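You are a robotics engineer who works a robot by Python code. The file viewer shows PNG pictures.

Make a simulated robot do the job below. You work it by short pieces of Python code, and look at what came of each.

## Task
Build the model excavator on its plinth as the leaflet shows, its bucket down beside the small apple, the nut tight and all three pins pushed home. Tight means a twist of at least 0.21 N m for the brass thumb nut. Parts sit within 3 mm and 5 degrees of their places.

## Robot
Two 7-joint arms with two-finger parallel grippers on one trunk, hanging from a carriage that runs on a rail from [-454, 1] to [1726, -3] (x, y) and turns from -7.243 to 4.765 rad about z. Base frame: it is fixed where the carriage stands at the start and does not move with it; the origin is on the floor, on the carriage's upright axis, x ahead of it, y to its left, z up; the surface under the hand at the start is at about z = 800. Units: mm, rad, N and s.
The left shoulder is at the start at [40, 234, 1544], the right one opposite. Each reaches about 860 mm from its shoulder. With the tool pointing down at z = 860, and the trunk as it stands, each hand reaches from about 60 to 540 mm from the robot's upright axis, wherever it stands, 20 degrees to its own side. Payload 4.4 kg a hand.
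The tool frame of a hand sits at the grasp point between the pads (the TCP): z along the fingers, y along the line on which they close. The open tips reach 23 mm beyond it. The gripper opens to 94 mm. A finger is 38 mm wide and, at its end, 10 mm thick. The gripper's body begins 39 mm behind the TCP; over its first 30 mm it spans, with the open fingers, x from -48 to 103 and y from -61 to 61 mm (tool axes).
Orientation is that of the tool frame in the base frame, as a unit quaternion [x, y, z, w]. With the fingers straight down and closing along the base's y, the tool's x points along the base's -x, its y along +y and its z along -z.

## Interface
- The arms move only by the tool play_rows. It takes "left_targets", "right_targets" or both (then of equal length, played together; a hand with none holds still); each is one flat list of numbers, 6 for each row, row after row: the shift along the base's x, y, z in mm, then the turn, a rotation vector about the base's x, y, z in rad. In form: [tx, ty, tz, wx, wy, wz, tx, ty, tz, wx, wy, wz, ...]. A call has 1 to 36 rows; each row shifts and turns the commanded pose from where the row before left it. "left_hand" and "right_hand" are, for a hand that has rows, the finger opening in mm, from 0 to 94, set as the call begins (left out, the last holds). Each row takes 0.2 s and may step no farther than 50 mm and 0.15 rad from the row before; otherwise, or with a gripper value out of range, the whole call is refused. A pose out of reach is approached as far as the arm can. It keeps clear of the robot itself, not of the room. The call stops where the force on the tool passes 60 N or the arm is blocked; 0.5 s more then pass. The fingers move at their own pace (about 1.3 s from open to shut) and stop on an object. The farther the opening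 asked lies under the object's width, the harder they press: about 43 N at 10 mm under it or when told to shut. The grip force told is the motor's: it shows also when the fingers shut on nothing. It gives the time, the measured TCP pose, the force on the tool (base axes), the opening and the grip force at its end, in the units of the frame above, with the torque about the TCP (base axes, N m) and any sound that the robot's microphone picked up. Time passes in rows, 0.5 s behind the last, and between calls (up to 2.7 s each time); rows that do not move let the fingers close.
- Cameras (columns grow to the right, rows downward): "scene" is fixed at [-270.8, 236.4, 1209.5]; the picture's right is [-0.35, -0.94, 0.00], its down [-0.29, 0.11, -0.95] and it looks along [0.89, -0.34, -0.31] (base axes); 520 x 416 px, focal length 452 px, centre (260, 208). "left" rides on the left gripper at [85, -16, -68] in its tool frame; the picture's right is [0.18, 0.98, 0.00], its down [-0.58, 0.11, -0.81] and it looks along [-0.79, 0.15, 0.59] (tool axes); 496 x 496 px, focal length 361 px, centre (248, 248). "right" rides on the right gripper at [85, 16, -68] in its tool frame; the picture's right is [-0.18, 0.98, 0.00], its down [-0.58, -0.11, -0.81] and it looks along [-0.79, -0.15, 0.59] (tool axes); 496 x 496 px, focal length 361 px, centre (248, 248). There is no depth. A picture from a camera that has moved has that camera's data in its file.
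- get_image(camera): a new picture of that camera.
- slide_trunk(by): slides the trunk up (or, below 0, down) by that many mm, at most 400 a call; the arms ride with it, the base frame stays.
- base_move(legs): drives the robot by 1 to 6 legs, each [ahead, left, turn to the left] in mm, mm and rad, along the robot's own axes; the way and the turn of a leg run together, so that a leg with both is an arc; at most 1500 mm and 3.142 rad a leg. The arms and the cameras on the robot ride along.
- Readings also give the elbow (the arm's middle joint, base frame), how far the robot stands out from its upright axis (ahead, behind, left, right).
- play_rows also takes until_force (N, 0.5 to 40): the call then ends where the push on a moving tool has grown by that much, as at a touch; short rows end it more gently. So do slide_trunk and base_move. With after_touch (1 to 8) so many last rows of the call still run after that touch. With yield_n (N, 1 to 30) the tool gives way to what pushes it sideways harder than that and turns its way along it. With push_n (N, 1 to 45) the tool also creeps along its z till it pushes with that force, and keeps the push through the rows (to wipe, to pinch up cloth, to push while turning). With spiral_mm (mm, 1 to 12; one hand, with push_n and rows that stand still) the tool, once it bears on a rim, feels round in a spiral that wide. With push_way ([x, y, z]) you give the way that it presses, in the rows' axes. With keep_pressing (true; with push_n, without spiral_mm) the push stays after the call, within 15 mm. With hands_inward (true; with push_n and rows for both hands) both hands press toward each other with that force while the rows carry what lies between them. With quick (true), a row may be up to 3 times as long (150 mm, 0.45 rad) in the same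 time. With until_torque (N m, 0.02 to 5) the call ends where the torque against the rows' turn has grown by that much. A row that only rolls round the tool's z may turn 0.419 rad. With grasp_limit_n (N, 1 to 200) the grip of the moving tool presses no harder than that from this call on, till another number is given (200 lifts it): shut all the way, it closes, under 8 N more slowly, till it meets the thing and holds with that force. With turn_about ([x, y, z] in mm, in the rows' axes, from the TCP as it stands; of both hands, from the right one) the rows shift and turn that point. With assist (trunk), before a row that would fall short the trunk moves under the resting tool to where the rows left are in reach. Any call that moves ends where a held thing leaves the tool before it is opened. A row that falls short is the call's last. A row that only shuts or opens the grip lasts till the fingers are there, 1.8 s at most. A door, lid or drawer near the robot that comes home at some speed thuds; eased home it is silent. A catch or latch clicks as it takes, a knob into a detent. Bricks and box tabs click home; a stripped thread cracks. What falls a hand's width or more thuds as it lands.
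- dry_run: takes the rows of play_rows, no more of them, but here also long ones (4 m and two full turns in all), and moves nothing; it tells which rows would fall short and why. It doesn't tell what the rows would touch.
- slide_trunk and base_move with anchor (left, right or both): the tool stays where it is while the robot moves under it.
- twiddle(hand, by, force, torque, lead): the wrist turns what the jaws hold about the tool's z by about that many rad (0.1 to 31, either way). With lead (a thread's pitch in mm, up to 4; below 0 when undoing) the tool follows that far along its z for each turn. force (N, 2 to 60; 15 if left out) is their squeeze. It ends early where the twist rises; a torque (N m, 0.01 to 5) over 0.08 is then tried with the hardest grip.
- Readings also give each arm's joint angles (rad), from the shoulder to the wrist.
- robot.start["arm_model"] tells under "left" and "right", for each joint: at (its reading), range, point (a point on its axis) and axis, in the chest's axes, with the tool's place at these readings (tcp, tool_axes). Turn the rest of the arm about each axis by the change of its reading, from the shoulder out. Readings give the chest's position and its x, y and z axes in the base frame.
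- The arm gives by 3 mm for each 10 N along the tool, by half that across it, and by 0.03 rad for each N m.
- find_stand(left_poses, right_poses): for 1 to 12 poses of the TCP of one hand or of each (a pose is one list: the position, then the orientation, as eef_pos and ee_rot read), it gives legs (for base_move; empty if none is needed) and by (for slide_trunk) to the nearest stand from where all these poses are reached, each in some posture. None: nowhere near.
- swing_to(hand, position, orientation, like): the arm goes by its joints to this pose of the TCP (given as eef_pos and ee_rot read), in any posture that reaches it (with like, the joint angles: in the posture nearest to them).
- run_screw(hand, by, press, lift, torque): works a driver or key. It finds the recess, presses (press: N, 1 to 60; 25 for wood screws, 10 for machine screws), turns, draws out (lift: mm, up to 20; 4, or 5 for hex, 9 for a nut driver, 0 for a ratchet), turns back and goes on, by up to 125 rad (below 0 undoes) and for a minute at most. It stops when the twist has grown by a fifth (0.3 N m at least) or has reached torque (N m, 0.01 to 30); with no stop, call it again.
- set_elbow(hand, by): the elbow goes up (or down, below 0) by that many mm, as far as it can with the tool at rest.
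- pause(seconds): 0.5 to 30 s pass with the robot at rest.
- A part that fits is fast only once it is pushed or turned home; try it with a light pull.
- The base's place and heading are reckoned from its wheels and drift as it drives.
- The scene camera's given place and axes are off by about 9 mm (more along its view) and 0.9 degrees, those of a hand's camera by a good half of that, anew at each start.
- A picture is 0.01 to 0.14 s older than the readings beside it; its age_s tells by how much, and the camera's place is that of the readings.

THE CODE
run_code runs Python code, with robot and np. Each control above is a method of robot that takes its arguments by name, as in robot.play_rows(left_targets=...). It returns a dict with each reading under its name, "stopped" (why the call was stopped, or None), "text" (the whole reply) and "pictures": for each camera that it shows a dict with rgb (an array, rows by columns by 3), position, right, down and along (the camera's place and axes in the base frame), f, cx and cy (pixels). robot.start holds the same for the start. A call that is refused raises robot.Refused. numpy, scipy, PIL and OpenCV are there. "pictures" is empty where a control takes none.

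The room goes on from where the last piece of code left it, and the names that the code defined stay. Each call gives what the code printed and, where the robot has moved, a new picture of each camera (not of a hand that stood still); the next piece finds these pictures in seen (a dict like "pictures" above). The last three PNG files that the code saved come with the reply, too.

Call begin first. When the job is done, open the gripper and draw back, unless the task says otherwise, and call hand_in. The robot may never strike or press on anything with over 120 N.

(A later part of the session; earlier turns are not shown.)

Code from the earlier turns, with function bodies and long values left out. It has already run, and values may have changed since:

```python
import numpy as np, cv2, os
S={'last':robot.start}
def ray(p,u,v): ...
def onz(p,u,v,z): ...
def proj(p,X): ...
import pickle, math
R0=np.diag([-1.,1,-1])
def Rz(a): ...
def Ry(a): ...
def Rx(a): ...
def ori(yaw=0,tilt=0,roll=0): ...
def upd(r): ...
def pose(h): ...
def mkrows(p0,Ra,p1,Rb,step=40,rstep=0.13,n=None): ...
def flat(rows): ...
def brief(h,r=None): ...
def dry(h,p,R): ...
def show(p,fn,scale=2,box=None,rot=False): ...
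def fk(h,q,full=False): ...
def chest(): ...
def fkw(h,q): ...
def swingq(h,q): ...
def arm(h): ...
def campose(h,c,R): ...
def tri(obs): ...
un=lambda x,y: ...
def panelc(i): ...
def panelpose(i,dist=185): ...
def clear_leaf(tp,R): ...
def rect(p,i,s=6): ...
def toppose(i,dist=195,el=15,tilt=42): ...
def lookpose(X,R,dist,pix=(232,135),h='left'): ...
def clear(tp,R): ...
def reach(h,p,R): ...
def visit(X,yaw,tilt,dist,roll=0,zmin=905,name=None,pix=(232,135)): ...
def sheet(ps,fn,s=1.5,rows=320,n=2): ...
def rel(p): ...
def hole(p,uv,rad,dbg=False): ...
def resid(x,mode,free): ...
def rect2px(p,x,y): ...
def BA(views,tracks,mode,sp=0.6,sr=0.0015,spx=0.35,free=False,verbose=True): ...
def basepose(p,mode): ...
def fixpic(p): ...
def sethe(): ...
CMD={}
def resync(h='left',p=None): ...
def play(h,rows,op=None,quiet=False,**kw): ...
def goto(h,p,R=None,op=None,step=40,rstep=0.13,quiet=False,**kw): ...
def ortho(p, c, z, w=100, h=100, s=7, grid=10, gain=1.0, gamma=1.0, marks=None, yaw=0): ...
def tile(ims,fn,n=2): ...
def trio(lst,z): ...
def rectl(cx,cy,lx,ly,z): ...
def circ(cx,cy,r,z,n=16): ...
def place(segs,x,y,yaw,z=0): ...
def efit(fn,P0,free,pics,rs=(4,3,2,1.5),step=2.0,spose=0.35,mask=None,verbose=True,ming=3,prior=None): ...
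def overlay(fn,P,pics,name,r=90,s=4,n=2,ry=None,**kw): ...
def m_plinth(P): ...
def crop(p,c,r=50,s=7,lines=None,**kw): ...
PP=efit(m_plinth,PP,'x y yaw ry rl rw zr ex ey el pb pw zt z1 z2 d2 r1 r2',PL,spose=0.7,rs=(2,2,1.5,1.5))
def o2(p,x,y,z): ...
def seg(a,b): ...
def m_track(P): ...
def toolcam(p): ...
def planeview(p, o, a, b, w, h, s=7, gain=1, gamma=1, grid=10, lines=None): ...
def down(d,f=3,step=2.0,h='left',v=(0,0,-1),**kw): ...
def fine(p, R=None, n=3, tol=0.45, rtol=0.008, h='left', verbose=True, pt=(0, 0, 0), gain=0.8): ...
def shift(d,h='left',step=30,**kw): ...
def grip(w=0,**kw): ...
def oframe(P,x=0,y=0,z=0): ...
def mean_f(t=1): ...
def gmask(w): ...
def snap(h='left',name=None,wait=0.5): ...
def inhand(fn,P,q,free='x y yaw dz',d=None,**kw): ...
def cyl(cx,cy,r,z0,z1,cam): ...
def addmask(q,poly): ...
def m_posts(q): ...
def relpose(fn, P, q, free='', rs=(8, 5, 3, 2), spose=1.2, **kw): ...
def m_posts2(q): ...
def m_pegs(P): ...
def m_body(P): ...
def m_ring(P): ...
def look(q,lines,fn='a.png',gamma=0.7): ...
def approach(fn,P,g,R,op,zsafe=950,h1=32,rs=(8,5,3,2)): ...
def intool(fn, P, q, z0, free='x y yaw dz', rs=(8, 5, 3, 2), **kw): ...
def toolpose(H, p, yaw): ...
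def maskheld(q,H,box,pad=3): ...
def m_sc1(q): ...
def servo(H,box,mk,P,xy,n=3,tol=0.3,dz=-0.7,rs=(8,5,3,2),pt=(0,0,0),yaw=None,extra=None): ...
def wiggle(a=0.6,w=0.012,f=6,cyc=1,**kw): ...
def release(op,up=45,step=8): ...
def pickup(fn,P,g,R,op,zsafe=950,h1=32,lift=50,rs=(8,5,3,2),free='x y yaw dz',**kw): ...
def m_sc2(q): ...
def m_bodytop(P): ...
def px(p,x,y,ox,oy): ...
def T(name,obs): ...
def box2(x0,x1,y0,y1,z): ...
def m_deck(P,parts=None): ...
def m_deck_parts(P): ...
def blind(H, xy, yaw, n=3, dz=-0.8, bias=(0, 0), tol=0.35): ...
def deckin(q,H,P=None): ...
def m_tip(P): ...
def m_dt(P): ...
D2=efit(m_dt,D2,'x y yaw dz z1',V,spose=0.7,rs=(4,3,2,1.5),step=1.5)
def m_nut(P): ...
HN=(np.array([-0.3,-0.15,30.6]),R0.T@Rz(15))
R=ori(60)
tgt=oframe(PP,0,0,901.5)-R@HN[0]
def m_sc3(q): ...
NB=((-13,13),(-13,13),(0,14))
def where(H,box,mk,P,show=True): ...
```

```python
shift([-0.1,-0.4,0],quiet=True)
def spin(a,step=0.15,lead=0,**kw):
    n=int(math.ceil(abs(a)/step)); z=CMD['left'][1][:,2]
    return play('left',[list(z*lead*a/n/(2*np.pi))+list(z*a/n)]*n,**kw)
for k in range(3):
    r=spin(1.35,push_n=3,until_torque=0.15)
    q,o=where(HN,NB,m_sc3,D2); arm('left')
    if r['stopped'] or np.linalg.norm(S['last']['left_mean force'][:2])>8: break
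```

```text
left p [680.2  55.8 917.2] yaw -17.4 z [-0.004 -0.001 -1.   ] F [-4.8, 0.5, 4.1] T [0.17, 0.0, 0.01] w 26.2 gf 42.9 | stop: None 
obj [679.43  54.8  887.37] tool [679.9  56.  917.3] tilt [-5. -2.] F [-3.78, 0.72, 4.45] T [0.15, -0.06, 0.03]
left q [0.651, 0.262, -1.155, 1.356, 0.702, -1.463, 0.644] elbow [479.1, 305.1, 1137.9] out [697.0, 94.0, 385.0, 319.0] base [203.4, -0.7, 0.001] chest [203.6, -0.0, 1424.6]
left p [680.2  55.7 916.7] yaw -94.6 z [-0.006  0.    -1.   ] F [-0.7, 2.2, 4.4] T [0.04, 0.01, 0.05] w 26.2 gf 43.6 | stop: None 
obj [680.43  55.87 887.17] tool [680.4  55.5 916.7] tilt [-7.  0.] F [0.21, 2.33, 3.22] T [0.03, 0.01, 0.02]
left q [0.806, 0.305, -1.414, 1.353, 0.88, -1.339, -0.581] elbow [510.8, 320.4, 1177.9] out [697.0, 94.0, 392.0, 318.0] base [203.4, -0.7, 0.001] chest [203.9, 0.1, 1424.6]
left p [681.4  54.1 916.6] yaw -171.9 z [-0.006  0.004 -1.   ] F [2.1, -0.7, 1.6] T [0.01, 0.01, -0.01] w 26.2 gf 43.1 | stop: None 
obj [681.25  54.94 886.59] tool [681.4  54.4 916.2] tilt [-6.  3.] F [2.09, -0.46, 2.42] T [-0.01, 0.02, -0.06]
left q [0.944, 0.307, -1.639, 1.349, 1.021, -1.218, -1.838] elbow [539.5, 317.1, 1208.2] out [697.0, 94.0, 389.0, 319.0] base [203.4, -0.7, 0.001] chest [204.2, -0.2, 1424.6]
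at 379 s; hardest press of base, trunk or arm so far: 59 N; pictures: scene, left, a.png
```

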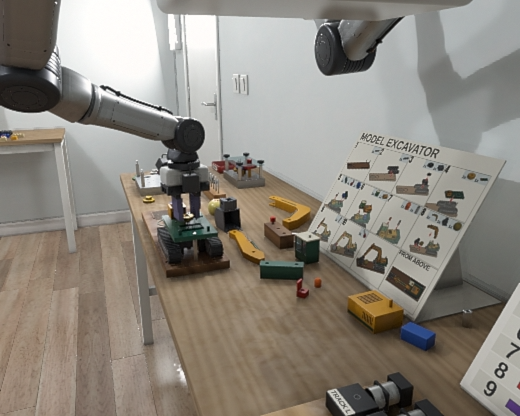

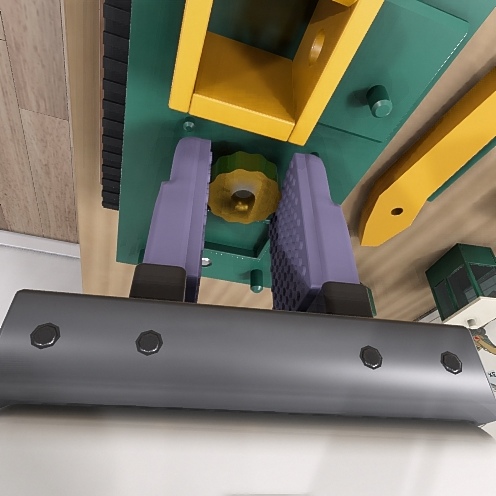

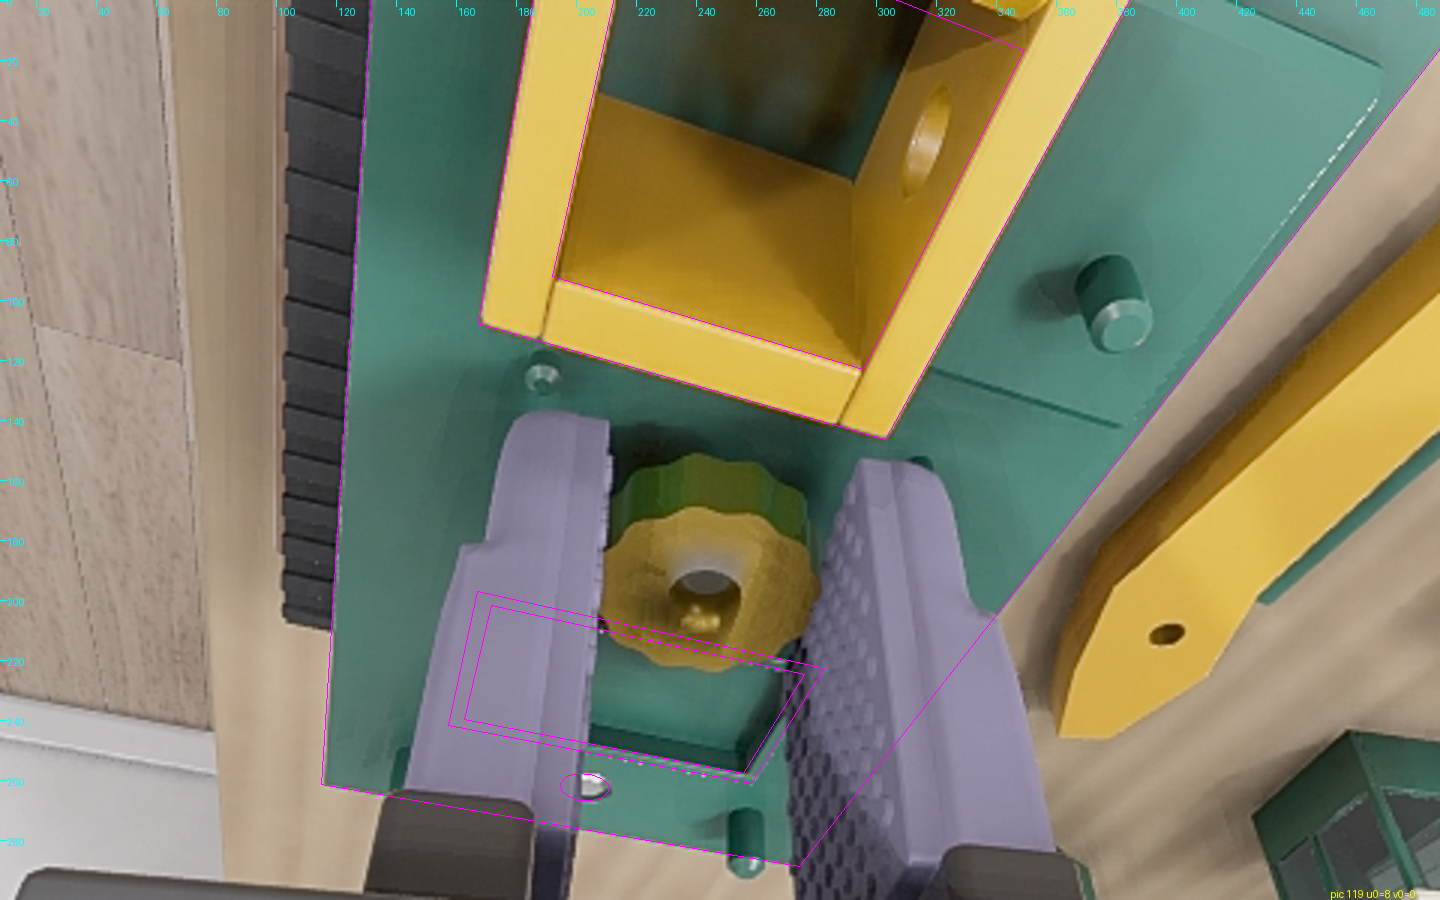

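```python
AX=np.array([680.35,54.95])
def nutz(q,t=None):
    qq=dict(q); qq['position']=q['position']+((t-q['TP']) if t is not None else 0); qq['mask']=gmask(q['w'])
    best=None
    def m(P): return place(circ(0,0,13.35,P['z'],24)+circ(0,0,4.05,P['z'],12),AX[0],AX[1],0)
    z0=(t if t is not None else q['TP'])[2]-16.8
    P=efit(m,dict(z=z0),'z',[qq],spose=0,rs=(5,4,3),step=1,verbose=False); return P['z']
def stroke(a=4.0,step=0.12,tq=0.09,sq=12):
    grip(31.5,quiet=True)
    c=CMD['left'][0]; y0=np.degrees(np.arctan2(-CMD['left'][1][0,1],CMD['left'][1][1,1]))
    if y0>100: y0-=360
    r=spin(-np.radians(60-y0),step=0.25,quiet=True)
    if r['stopped']: return r
    q=snap(); maskheld(q,HN,NB); t,Q=relpose(m_sc3(q),D2,q,step=1,verbose=False)
    e=np.r_[AX-(t+q['TR']@[0,0,20])[:2],0]; zn=nutz(q,t); e[2]=np.clip(zn+16.6-t[2],-1.5,1.5)
    print('nut top %.2f'%zn,'tool',t.round(2),'corr',e.round(2))
    shift(e*0.9,quiet=True)
    grip(0,grasp_limit_n=sq,quiet=True)
    r=spin(a,step=step,lead=1.25,until_torque=tq)
    return r
for k in range(2):
    r=stroke()
    q,o=where(HN,NB,m_sc3,D2)
    if r['stopped']: break
```

```text
nut top 899.56 tool [679.69  54.43 915.93] corr [0.71 0.35 0.23]
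left p [679.9  54.9 914.6] yaw -169.1 z [-0.01   0.001 -1.   ] F [-1.4, -1.4, -2.2] T [-0.04, 0.03, 0.01] w 27.4 gf 9.4 | stop: None 
obj [679.83  54.65 884.41] tool [679.9  54.9 914.2] tilt [-12.   1.] F [-1.55, -1.5, -0.86] T [0.02, 0.02, 0.0]
nut top 898.78 tool [681.24  54.69 916.2 ] corr [-0.66  0.05 -0.83]
left p [680.2  54.3 914.4] yaw -169.1 z [-0.012 -0.003 -1.   ] F [-0.7, 0.9, -0.8] T [0.06, 0.0, 0.03] w 26.8 gf 11.8 | stop: None 
obj [680.61  54.74 883.83] tool [680.6  54.7 914.1] tilt [-12.  -4.] F [-0.26, 0.15, -0.01] T [0.04, 0.01, -0.06]
at 407 s; hardest press of base, trunk or arm so far: 59 N; pictures: scene, a.png
```

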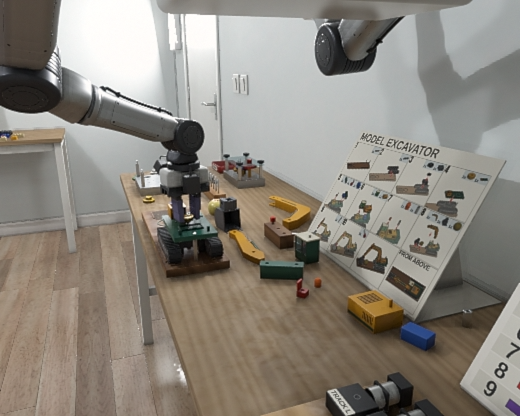

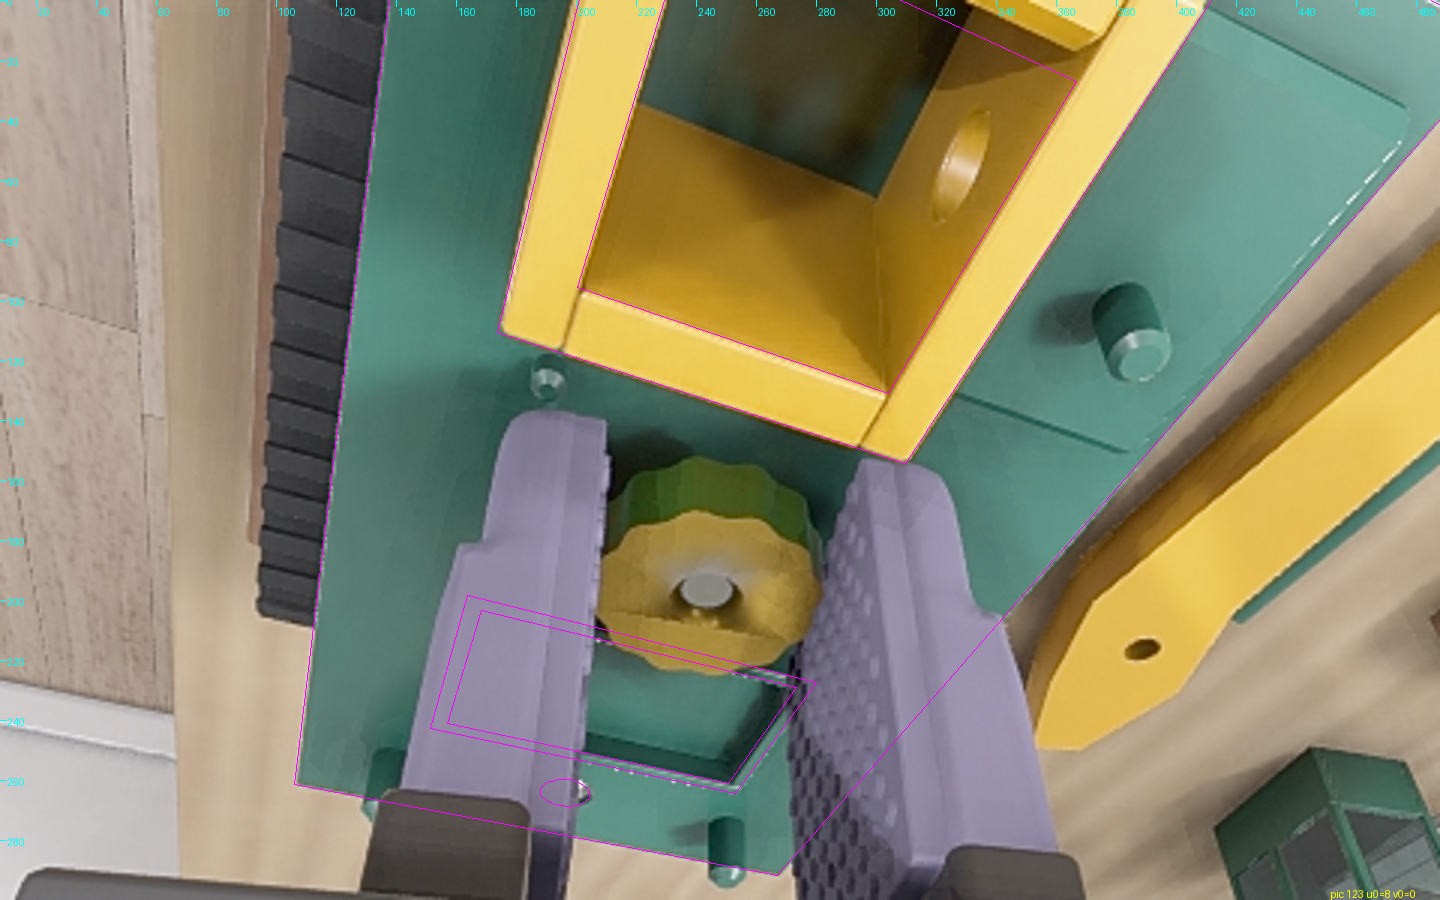

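```python
def stroke(a=4.0,step=0.12,tq=0.09,sq=12):
    grip(31.5,quiet=True)
    y0=np.degrees(np.arctan2(-CMD['left'][1][0,1],CMD['left'][1][1,1]))
    if y0>100: y0-=360
    r=spin(-np.radians(60-y0),step=0.25,quiet=True)
    if r['stopped']: return r
    q=snap(); maskheld(q,HN,NB); t,Q=relpose(m_sc3(q),D2,q,step=1,verbose=False)
    e=np.r_[AX-t[:2],0]; zn=nutz(q,t); e[2]=np.clip(zn+16.9-t[2],-1.5,1.5)
    w=np.cross(q['TR'][:,2],[0,0,-1])*0.7
    print('nut top %.2f'%zn,'tool',t.round(2),'corr',e.round(2),w)
    play('left',[list(e*0.9)+list(w)],quiet=True)
    grip(0,grasp_limit_n=sq,quiet=True)
    return spin(a,step=step,lead=1.25,until_torque=tq)
for k in range(3):
    r=stroke(step=0.112)
    q,o=where(HN,NB,m_sc3,D2)
    if r['stopped']: break
print(r['text'])
```

```text
nut top 898.04 tool [679.73  54.96 915.84] corr [ 0.62 -0.01 -0.9 ] [-0.005 -0.005 -0.   ]
left p [680.3  55.7 912.6] yaw -169.6 z [-0.005 -0.012 -1.   ] F [-1.3, -1.4, 1.4] T [0.03, 0.02, 0.03] w 27.3 gf 11.3 | stop: None 
obj [680.23  54.61 882.74] tool [680.1  55.8 912.4] tilt [ -4. -12.] F [-2.05, -1.15, 0.75] T [0.01, 0.04, 0.03]
nut top 897.40 tool [679.53  54.87 914.47] corr [ 0.82  0.08 -0.17] [-0.002 -0.002 -0.   ]
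left p [679.7  54.6 914.2] yaw -169.8 z [-0.009 -0.013 -1.   ] F [-5.4, -0.9, 1.8] T [0.04, 0.08, 0.01] w 26.6 gf 12.4 | stop: None 
obj [679.61  54.5  882.94] tool [679.7  55.5 913.5] tilt [ -8. -13.] F [-4.55, -0.59, 1.12] T [0.0, 0.17, -0.03]
nut top 896.69 tool [680.92  54.73 914.43] corr [-0.57  0.22 -0.84] [-0.002  0.002  0.   ]
left p [680.   56.1 913.5] yaw -169.8 z [-0.005 -0.01  -1.   ] F [-0.5, -0.8, -0.2] T [-0.03, 0.02, -0.03] w 27.4 gf 8.1 | stop: None 
obj [680.49  54.75 882.27] tool [680.5  55.7 913.7] tilt [ -5. -10.] F [0.61, -0.09, 0.09] T [0.0, -0.05, -0.06]
time: 450.8
left_eef_pos: [680.0, 56.1, 913.5]
left_ee_rot: [0.996, 0.089, -0.003, 0.005]
left_force: [-0.5, -0.8, -0.2]
left_torque: [-0.03, 0.02, -0.03]
left_grip_width: 27.4
left_gripper_force: 8.1
left_joint angles: [0.941, 0.311, -1.642, 1.344, 1.023, -1.197, -1.806]
left_elbow: [536.1, 320.7, 1206.8]
right_eef_pos: [872.4, -236.4, 1578.3]
right_ee_rot: [0.001, 0.622, 0.022, 0.783]
right_force: [0.7, 0.0, -0.8]
right_torque: [0.0, 0.0, 0.02]
right_grip_width: 94.1
right_gripper_force: 0.1
right_joint angles: [0.995, 0.086, -0.059, 1.803, 0.051, -0.991, 0.112]
right_elbow: [575.3, -265.2, 1248.7]
left joints allow a turn about the tool's z of: [1.222, -5.585]
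trunk travel left (down, up): [-561.0, 209.0]
robot x, y, heading: [203.4, -0.7, 0.001]
stands out: [697.0, 94.0, 390.0, 319.0]
chest position: [203.1, -0.6, 1424.5]
chest axes: [[1.0, 0.002, 0.0], [-0.002, 1.0, -0.0001], [0.0, 0.0001, 1.0]]
hardest press of base, trunk or arm so far: 59 N
stops so far: 3
at 451 s; hardest press of base, trunk or arm so far: 59 N; pictures: scene, a.png
```

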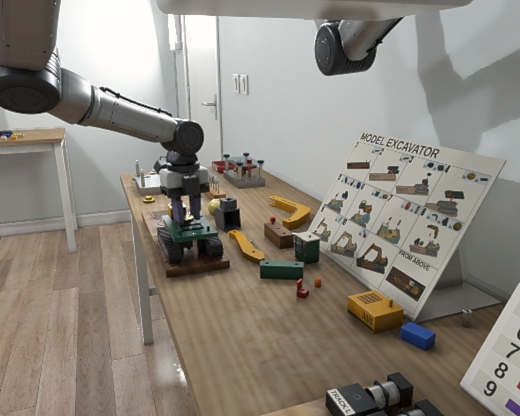

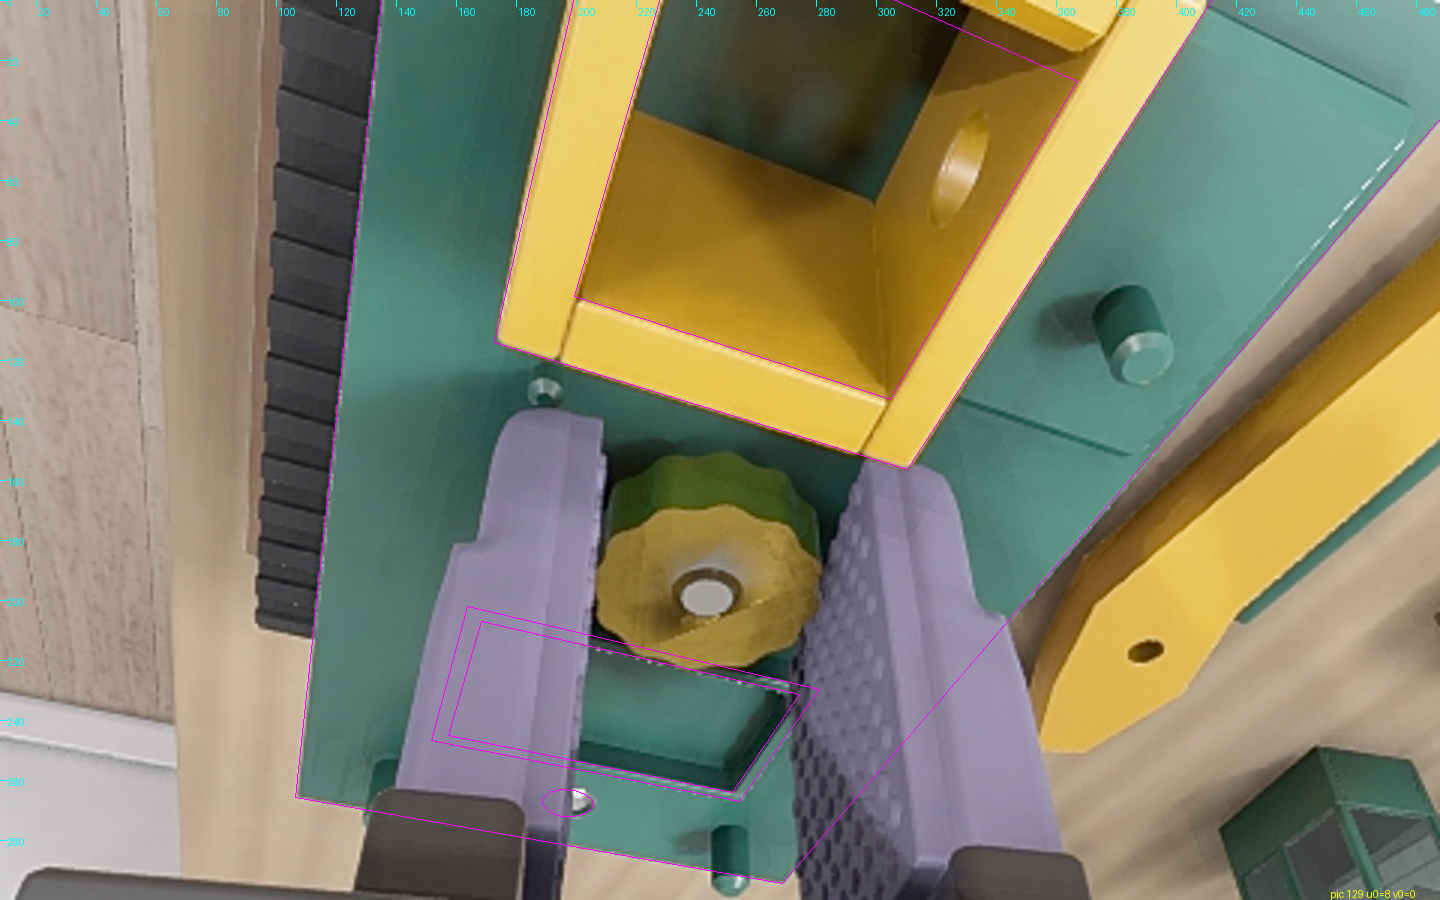

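```python
for k in range(2):
    r=stroke(a=2.8,step=0.08)
    q,o=where(HN,NB,m_sc3,D2)
    if r['stopped']: break
```

```text
nut top 895.74 tool [681.25  54.57 913.84] corr [-0.9   0.38 -1.2 ] [-0.001 -0.002 -0.   ]
left p [680.8  53.7 911.2] yaw -71.0 z [ 0.002 -0.011 -1.   ] F [-0.6, -0.8, 0.2] T [-0.01, -0.02, -0.03] w 26.8 gf 10.6 | stop: stopped in row 29 (left hand): the torque grew by the amount asked; the commanded pose is now the measured one 
   !! ['stopped in row 29 (left hand): the torque grew by the amount asked; the commanded pose is now the measured one']
obj [680.55  54.59 881.62] tool [680.5  54.4 911.1] tilt [  2. -12.] F [-0.66, -0.42, 0.54] T [0.01, -0.04, -0.02]
at 468 s; hardest press of base, trunk or arm so far: 59 N; pictures: scene, left, a.png
```

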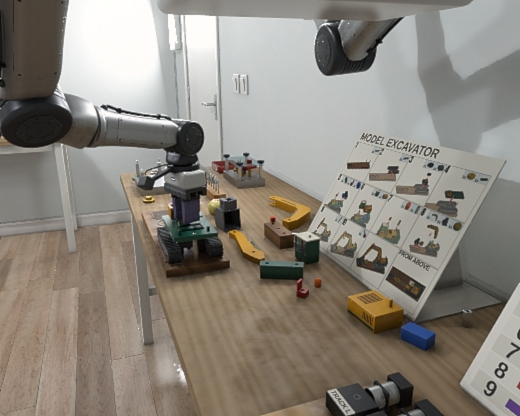

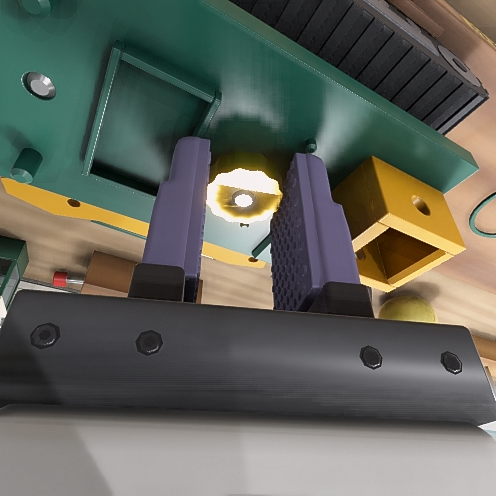

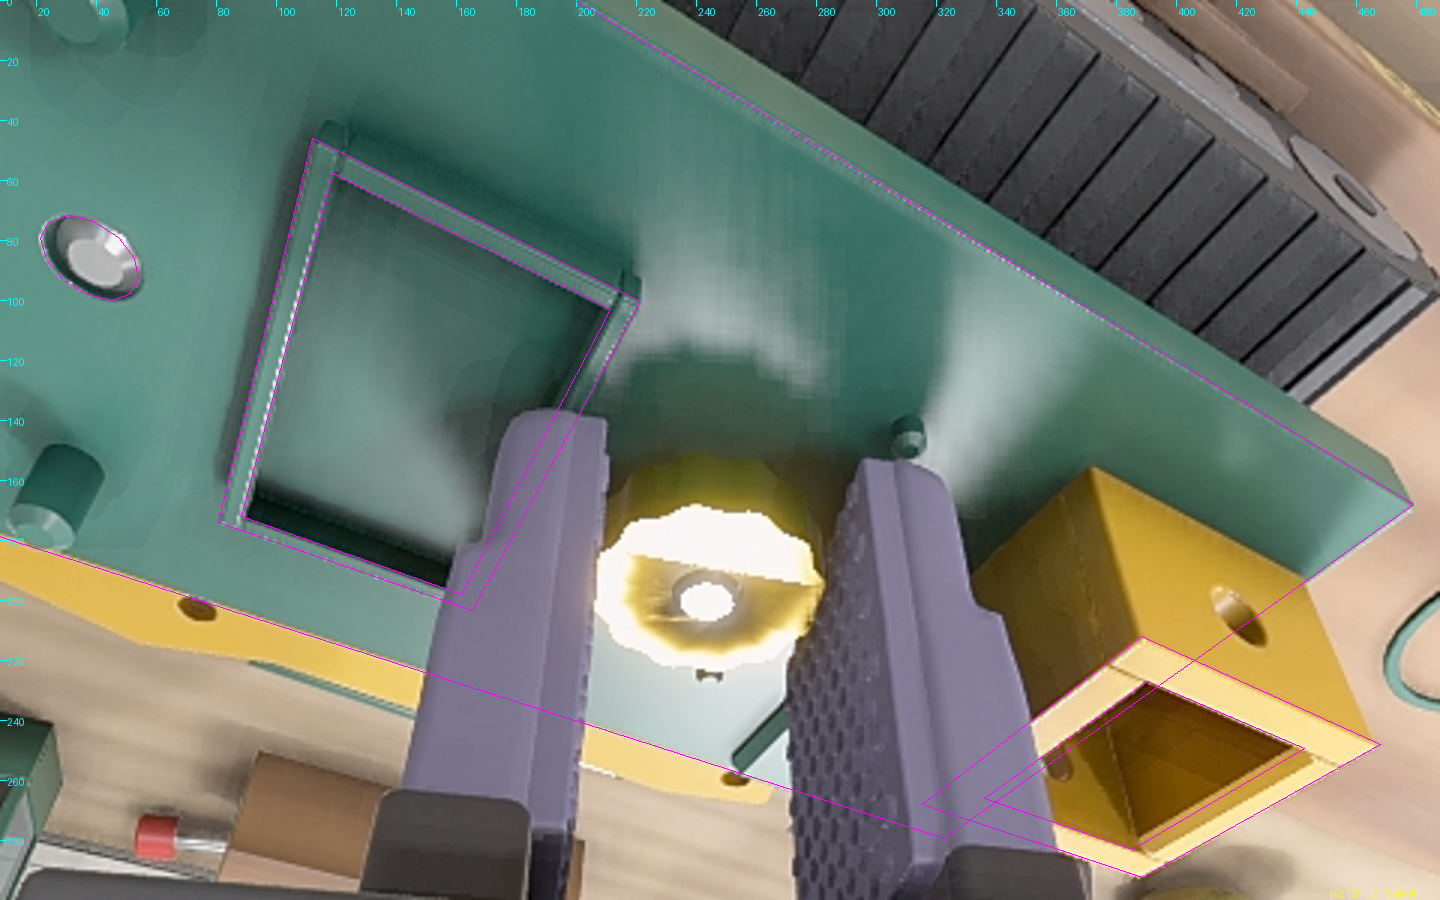

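```python
def ft(n=5):
    F=[];Tq=[]
    for k in range(n):
        r=robot.pause(seconds=0.5); upd(r); F.append(r['left_mean force']); Tq.append(r['left_torque'])
    return np.mean(F,0),np.mean(Tq,0)
def yawnow(): R=pose('left')[1]; return np.degrees(np.arctan2(-R[0,1],R[1,1]))
grip(0,grasp_limit_n=200)
F,T0=ft(6); print('base',F,T0,yawnow())
for k in range(14):
    r=spin(0.03,step=0.015,quiet=True)
    F,Tq=ft(4); print(k,'yaw %.1f'%yawnow(),F,Tq,S['last']['left_grip_width'])
    if Tq[2]>0.2: break
```

```text
left p [680.8  53.6 911.2] yaw -71.0 z [ 0.002 -0.011 -1.   ] F [-0.4, 0.1, 0.0] T [0.01, -0.06, 0.0] w 26.1 gf 41.0 | stop: None 
base [-0.06  -0.12  -0.022] [ 0.012 -0.015  0.013] -71.03599146056541
0 yaw -72.8 [-0.978 -2.1    0.388] [ 0.007 -0.005  0.02 ] 26.1
1 yaw -74.3 [-0.092 -0.19   0.13 ] [0.002 0.008 0.048] 26.1
2 yaw -76.4 [-0.27   0.233  0.148] [0.    0.025 0.058] 26.1
3 yaw -77.8 [-1.127 -2.18   0.11 ] [-0.002  0.01   0.068] 26.1
4 yaw -79.6 [-0.083  0.003  0.102] [ 0.02  -0.005  0.045] 26.1
5 yaw -81.2 [-0.05   0.087  0.005] [0.003 0.007 0.06 ] 26.1
6 yaw -83.2 [-0.037 -0.053  0.06 ] [0.007 0.02  0.062] 26.1
7 yaw -84.7 [-0.04  0.04  0.  ] [ 0.01  -0.013  0.045] 26.1
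8 yaw -86.4 [-0.112  0.022  0.04 ] [-0.013 -0.022  0.055] 26.1
9 yaw -88.2 [ 0.025  0.123 -0.095] [-0.002  0.005  0.055] 26.1
10 yaw -89.8 [0.105 0.003 0.233] [-0.013 -0.01   0.05 ] 26.1
11 yaw -91.5 [-0.998 -2.215  0.412] [0.007 0.005 0.037] 26.1
12 yaw -93.4 [-0.5   -2.542  0.415] [0.    0.195 0.06 ] 26.1
13 yaw -95.0 [-0.035 -0.138  0.122] [-0.017  0.025  0.06 ] 26.1
at 509 s; hardest press of base, trunk or arm so far: 59 N; pictures: scene, left
```

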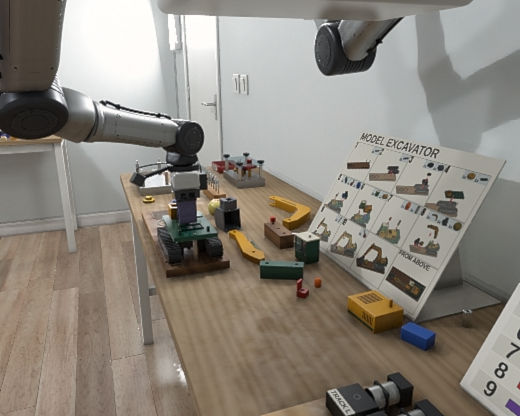

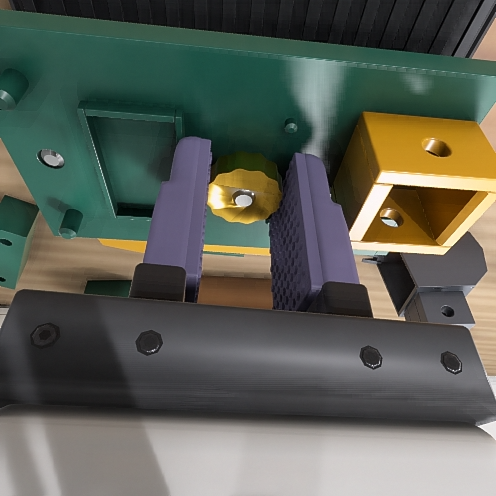

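```python
grip(31.5,quiet=True); shift([0,0,1.2],quiet=True)
r=spin(-np.radians(150),step=0.25,quiet=True)
q=snap(); maskheld(q,HN,NB); t,Q=relpose(m_sc3(q),D2,q,step=1,verbose=False)
e=np.r_[AX-t[:2],0]; zn=nutz(q,t); w=np.cross(q['TR'][:,2],[0,0,-1])*0.7; e[2]=np.clip(913-t[2],-1,1.5)
print('nut top %.2f'%zn,'tool',t.round(2),'corr',e.round(2),w)
play('left',[list(e*0.9)+list(w)],quiet=True)
grip(0); F,T0=ft(4); print('base',F,T0,yawnow())
for k in range(16):
    r=spin(0.12,step=0.03,lead=1.25,quiet=True,until_torque=0.15)
    F,Tq=ft(3); print(k,'yaw %.1f'%yawnow(),F,Tq,S['last']['left_grip_width'],pose('left')[0])
    if Tq[2]>0.15 or r['stopped']: break
```

```text
nut top 895.65 tool [680.    55.42 913.96] corr [ 0.35 -0.47 -0.96] [0.006 0.004 0.   ]
left p [680.7  55.8 911.8] yaw 55.0 z [-0.005 -0.007 -1.   ] F [-1.1, 0.4, -0.4] T [0.03, 0.03, -0.02] w 26.2 gf 42.9 | stop: None 
base [-1.302  0.895  0.215] [0.013 0.015 0.02 ] 55.02608446900151
0 yaw 48.1 [-0.227  2.307  2.793] [-0.01   0.023  0.057] 26.2 [680.8  55.8 911.8]
1 yaw 41.1 [ 1.207  2.553 -0.12 ] [-0.013  0.013  0.05 ] 26.2 [680.9  55.7 911.8]
2 yaw 34.4 [0.923 2.177 0.083] [-0.003  0.     0.067] 26.2 [680.9  55.6 911.7]
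3 yaw 27.4 [ 1.993  1.59  -0.107] [-0.043 -0.03   0.07 ] 26.2 [680.9  55.5 911.7]
4 yaw 20.6 [1.04  2.923 0.163] [-0.013 -0.013  0.063] 26.2 [681.   55.4 911.7]
5 yaw 13.9 [0.247 0.283 0.227] [ 0.007 -0.017  0.067] 26.2 [681.   55.3 911.7]
6 yaw 6.8 [-0.117  0.283  0.18 ] [0.007 0.003 0.053] 26.2 [681.9  55.6 910.6]
7 yaw -0.1 [0.08  0.073 0.057] [0.01 0.   0.07] 26.2 [681.9  55.5 910.6]
8 yaw -6.9 [-0.163  0.01   0.197] [0.02  0.    0.057] 26.2 [681.9  55.4 910.5]
left p [681.9  55.4 910.5] yaw -11.7 z [ 0.002 -0.004 -1.   ] F [-0.2, 0.5, -0.8] T [-0.01, -0.02, -0.06] w 26.2 gf 43.6 | stop: stopped in row 4 (left hand): the torque grew by the amount asked; the commanded pose is now the measured one 
   !! ['stopped in row 4 (left hand): the torque grew by the amount asked; the commanded pose is now the measured one']
9 yaw -11.6 [ 0.03  -0.207 -0.033] [ 0.    -0.01  -0.037] 26.2 [681.9  55.4 910.5]
at 548 s; hardest press of base, trunk or arm so far: 59 N; pictures: scene, left
```

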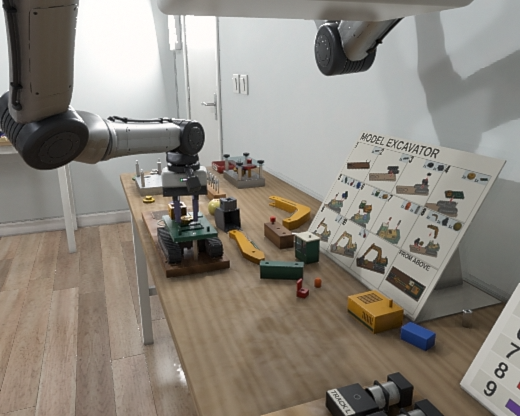

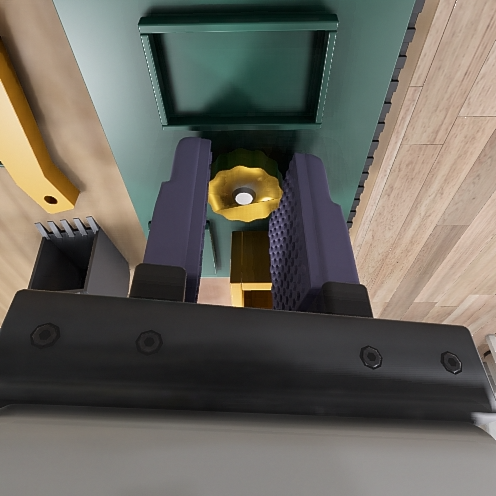

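```python
for k in range(24):
    r=spin(0.008,step=0.008,quiet=True)
    F,Tq=ft(3); print(k,'yaw %.1f'%yawnow(),F,Tq,S['last']['left_grip_width'],[l for l in r['text'].split('\n') if 'sound' in l or 'crack' in l or 'click' in l])
    if Tq[2]>0.26 or r['stopped']: break
F,Tq=ft(8); print(F,Tq)
```

```text
0 yaw -11.9 [-0.013  0.087 -0.133] [-0.007  0.02   0.06 ] 26.2 []
1 yaw -12.4 [-0.1  -0.2   0.24] [0.    0.013 0.087] 26.2 []
2 yaw -12.7 [-0.203 -0.007  0.477] [0.    0.007 0.09 ] 26.2 []
3 yaw -13.1 [-0.167  0.1    0.153] [0.027 0.01  0.07 ] 26.2 []
4 yaw -13.8 [-0.133 -0.1   -0.34 ] [-0.003 -0.02   0.073] 26.2 []
5 yaw -14.1 [ 0.003 -0.177  0.15 ] [-0.007  0.     0.09 ] 26.2 []
6 yaw -14.6 [-0.187 -0.013  0.123] [ 0.02  -0.007  0.103] 26.2 []
7 yaw -14.9 [-0.26  -0.417  0.073] [0.   0.   0.07] 26.2 []
8 yaw -15.4 [0.017 0.007 0.44 ] [ 0.013 -0.01   0.083] 26.2 []
9 yaw -15.9 [ 1.427 -0.49  -0.04 ] [ 0.007 -0.003  0.11 ] 26.2 []
10 yaw -16.3 [-0.2   -0.067 -0.12 ] [-0.01  -0.007  0.083] 26.2 []
11 yaw -16.9 [ 2.457 -0.86   0.   ] [-0.02   0.03   0.113] 26.2 []
12 yaw -17.2 [ 2.493 -0.91  -0.19 ] [-0.037  0.013  0.087] 26.2 []
13 yaw -17.7 [-0.06   0.063  0.28 ] [ 0.01 -0.01  0.07] 26.2 []
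14 yaw -18.3 [ 0.05  -0.217 -0.2  ] [-0.023  0.01   0.09 ] 26.2 []
15 yaw -18.6 [-0.053 -0.09   0.11 ] [-0.007  0.003  0.087] 26.2 []
16 yaw -19.1 [0.093 0.133 0.093] [ 0.01  -0.013  0.083] 26.2 []
17 yaw -19.6 [-0.043 -0.177  0.197] [-0.007  0.017  0.067] 26.2 []
18 yaw -20.0 [ 0.023 -0.03   0.107] [-0.013 -0.017  0.09 ] 26.2 []
19 yaw -20.4 [-0.147  0.077  0.083] [0.01  0.007 0.097] 26.2 []
20 yaw -21.1 [-0.74   0.247  2.483] [0.013 0.027 0.113] 26.2 []
21 yaw -21.3 [-0.043 -0.037 -0.247] [-0.007  0.013  0.093] 26.2 []
22 yaw -21.9 [-0.163  0.033 -0.27 ] [0.007 0.01  0.093] 26.2 []
23 yaw -22.3 [ 0.033 -0.1    0.07 ] [0.02  0.007 0.097] 26.2 []
[ 0.036 -0.099  0.071] [-0.004 -0.009  0.072]
at 596 s; hardest press of base, trunk or arm so far: 59 N; pictures: scene, left
```

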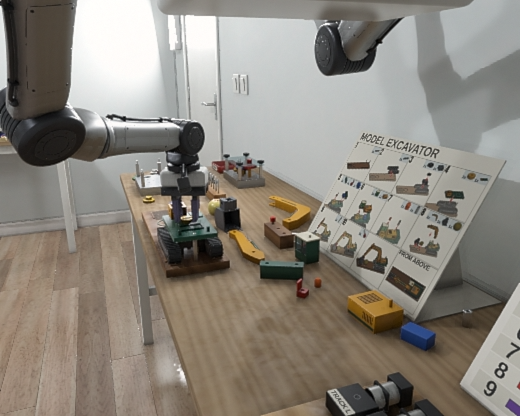

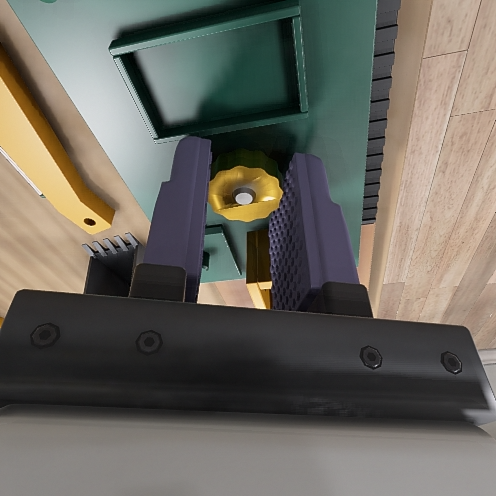

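```python
for k in range(2):
    y0=yawnow()
    r=spin(0.9,step=0.03,lead=0.6,until_torque=0.17)
    print('turned %.1f'%(y0-yawnow()))
    for j in range(4):
        rr=robot.pause(seconds=0.5); upd(rr); print(rr['left_mean force'],rr['left_torque'])
    if r['stopped']: break
```

```text
left p [681.8  55.3 910.5] yaw -27.2 z [ 0.001 -0.006 -1.   ] F [-0.4, 1.3, -0.3] T [0.0, 0.0, -0.07] w 26.2 gf 43.3 | stop: stopped in row 4 (left hand): the torque grew by the amount asked; the commanded pose is now the measured one 
   !! ['stopped in row 4 (left hand): the torque grew by the amount asked; the commanded pose is now the measured one']
turned 4.9
[-0.09, -0.29, -0.27] [0.0, -0.01, -0.05]
[0.24, -0.13, 0.4] [0.01, 0.04, -0.01]
[-0.16, 0.17, 0.17] [0.02, 0.02, -0.02]
[0.46, 0.27, 0.28] [0.01, -0.03, -0.04]
at 600 s; hardest press of base, trunk or arm so far: 59 N; pictures: scene, left
```

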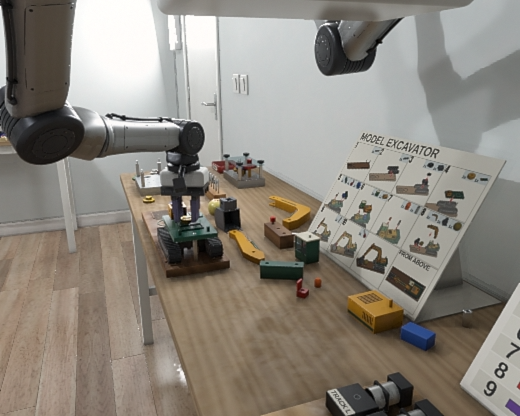

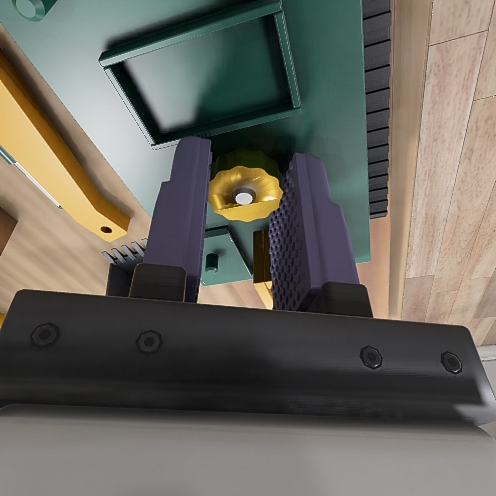

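```python
for k in range(3):
    y0=yawnow()
    r=spin(0.3,step=0.01,lead=0.3,until_torque=0.3 if k==0 else 0.22)
    print('turned %.1f'%(y0-yawnow()))
    for j in range(3):
        rr=robot.pause(seconds=0.5); upd(rr); print(rr['left_mean force'],rr['left_torque'])
    if r['stopped']: break
```

```text
left p [681.7  55.1 910.5] yaw -43.3 z [-0.    -0.006 -1.   ] F [-0.5, 1.3, 0.7] T [0.02, 0.01, 0.24] w 26.2 gf 43.1 | stop: None 
turned 16.4
[0.16, 0.23, 0.54] [0.03, 0.03, 0.14]
[0.28, 0.02, 0.08] [0.0, 0.0, 0.07]
[-0.51, -0.2, 0.14] [0.0, 0.02, 0.07]
left p [680.5  55.7 911.8] yaw -60.5 z [-0.002 -0.008 -1.   ] F [-0.8, -1.6, 0.8] T [0.03, -0.01, 0.24] w 26.2 gf 43.5 | stop: None 
turned 16.6
[-0.92, -1.87, 0.14] [0.01, 0.02, 0.13]
[-0.91, -1.88, 0.3] [0.02, -0.02, 0.1]
[-1.19, -2.59, 0.19] [-0.01, 0.0, 0.06]
left p [680.5  55.6 911.8] yaw -69.2 z [-0.008 -0.009 -1.   ] F [0.4, -1.4, 0.2] T [-0.01, -0.01, -0.03] w 26.2 gf 42.9 | stop: stopped in row 16 (left hand): the torque grew by the amount asked; the commanded pose is now the measured one 
   !! ['stopped in row 16 (left hand): the torque grew by the amount asked; the commanded pose is now the measured one']
turned 8.2
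[-0.14, -0.39, 0.27] [-0.01, 0.0, -0.05]
[-0.19, 0.01, 0.41] [0.06, 0.02, -0.02]
[0.31, -0.33, 0.63] [-0.02, 0.02, -0.05]
at 631 s; hardest press of base, trunk or arm so far: 59 N; pictures: scene, left
```

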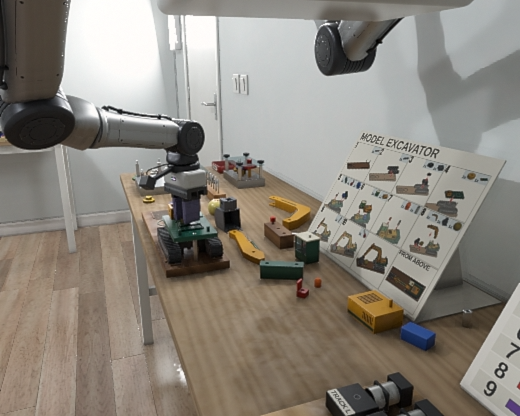

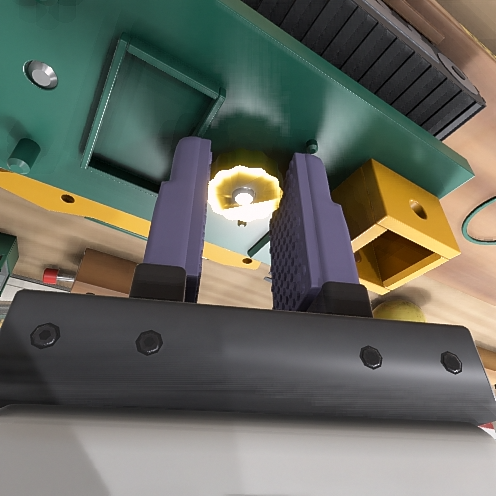

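```python
y0=yawnow()
r=spin(0.22,step=0.01,lead=0.0,until_torque=0.37)
print('turned %.1f'%(y0-yawnow())); print(r['text'])
```

```text
left p [680.3  55.6 911.8] yaw -80.9 z [-0.005 -0.006 -1.   ] F [0.2, -0.4, 0.1] T [0.06, -0.02, 0.3] w 26.2 gf 42.8 | stop: None 
turned 11.7
time: 639.3
left_eef_pos: [680.3, 55.6, 911.8]
left_ee_rot: [0.649, 0.761, -0.004, 0.0]
left_force: [0.2, -0.4, 0.1]
left_torque: [0.06, -0.02, 0.3]
left_grip_width: 26.2
left_gripper_force: 42.8
left_joint angles: [0.761, 0.293, -1.347, 1.339, 0.836, -1.358, -0.379]
left_elbow: [503.6, 314.5, 1162.4]
right_eef_pos: [872.8, -236.8, 1577.3]
right_ee_rot: [0.001, 0.623, 0.022, 0.782]
right_force: [0.4, 0.1, 0.0]
right_torque: [0.04, -0.02, 0.01]
right_grip_width: 94.1
right_gripper_force: 0.1
right_joint angles: [0.995, 0.086, -0.059, 1.803, 0.051, -0.991, 0.112]
right_elbow: [574.1, -262.0, 1247.8]
left joints allow a turn about the tool's z of: [2.793, -4.014]
trunk travel left (down, up): [-561.0, 209.0]
robot x, y, heading: [203.4, -0.7, 0.001]
stands out: [697.0, 94.0, 390.0, 319.0]
chest position: [203.0, -0.0, 1424.7]
chest axes: [[1.0, 0.002, -0.0001], [-0.002, 1.0, 0.0], [0.0001, 0.0, 1.0]]
hardest press of base, trunk or arm so far: 59 N
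stops so far: 3
at 639 s; hardest press of base, trunk or arm so far: 59 N; pictures: scene, left
```

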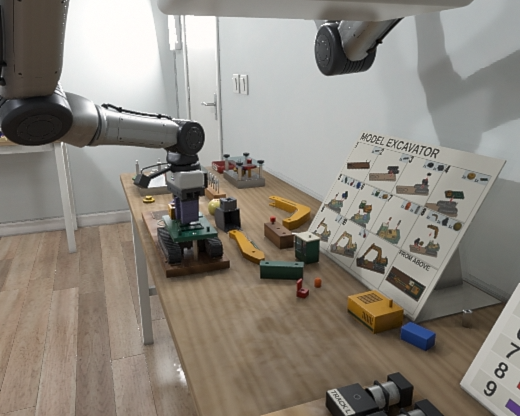

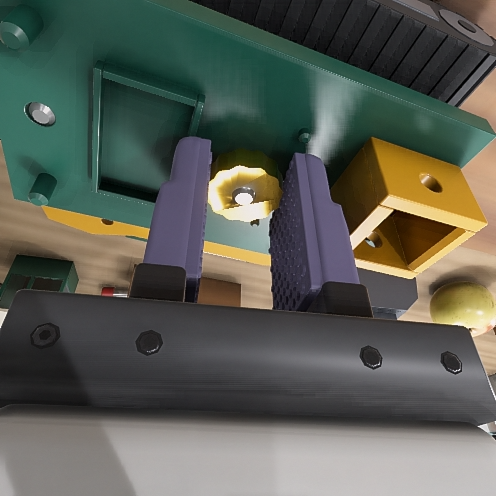

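```python
grip(33,quiet=True); r=down(30,4,step=3,v=(0,0,1)); 
goto('left',[670,55,980],ori(-80),op=94,quiet=True)
CV=[]
for X,yaw,tilt,dist in [((470,-100,815),-80,-10,240),((470,-110,815),0,0,230),((470,-110,815),80,-25,225)]:
    p=visit(X,yaw,tilt,dist,zmin=890)
    if p: CV.append(p)
sheet(CV,'a.png',s=1.6,n=2)
tile([ortho(CV[-1],(470,-110),829,150,110,9,gamma=0.7)],'b.png',1)
```

```text
left p [682.   55.7 942.5] yaw -81.6 z [-0.005 -0.006 -1.   ] F [0.1, -0.5, -0.7] T [0.0, 0.0, -0.02] w 33.2 gf 0.0 | stop: None 
pic 133 (470, -100, 815) -80 -10 {'leaf': 160, 'wall': 283, 'z': 917} q [0.599, 0.058, -1.557, 1.681, 0.63, -1.791, 0.197]
pic 134 (470, -110, 815) 0 0 {'leaf': 100, 'wall': 285, 'z': 905} q [0.213, -0.014, -1.264, 1.681, 0.206, -1.765, 1.3]
pic 135 (470, -110, 815) 80 -25 {'leaf': 132, 'wall': 271, 'z': 903} q [-0.115, -0.14, -0.674, 1.738, 0.213, -1.536, 2.063]
at 653 s; hardest press of base, trunk or arm so far: 59 N; pictures: scene, left, a.png, b.png
```

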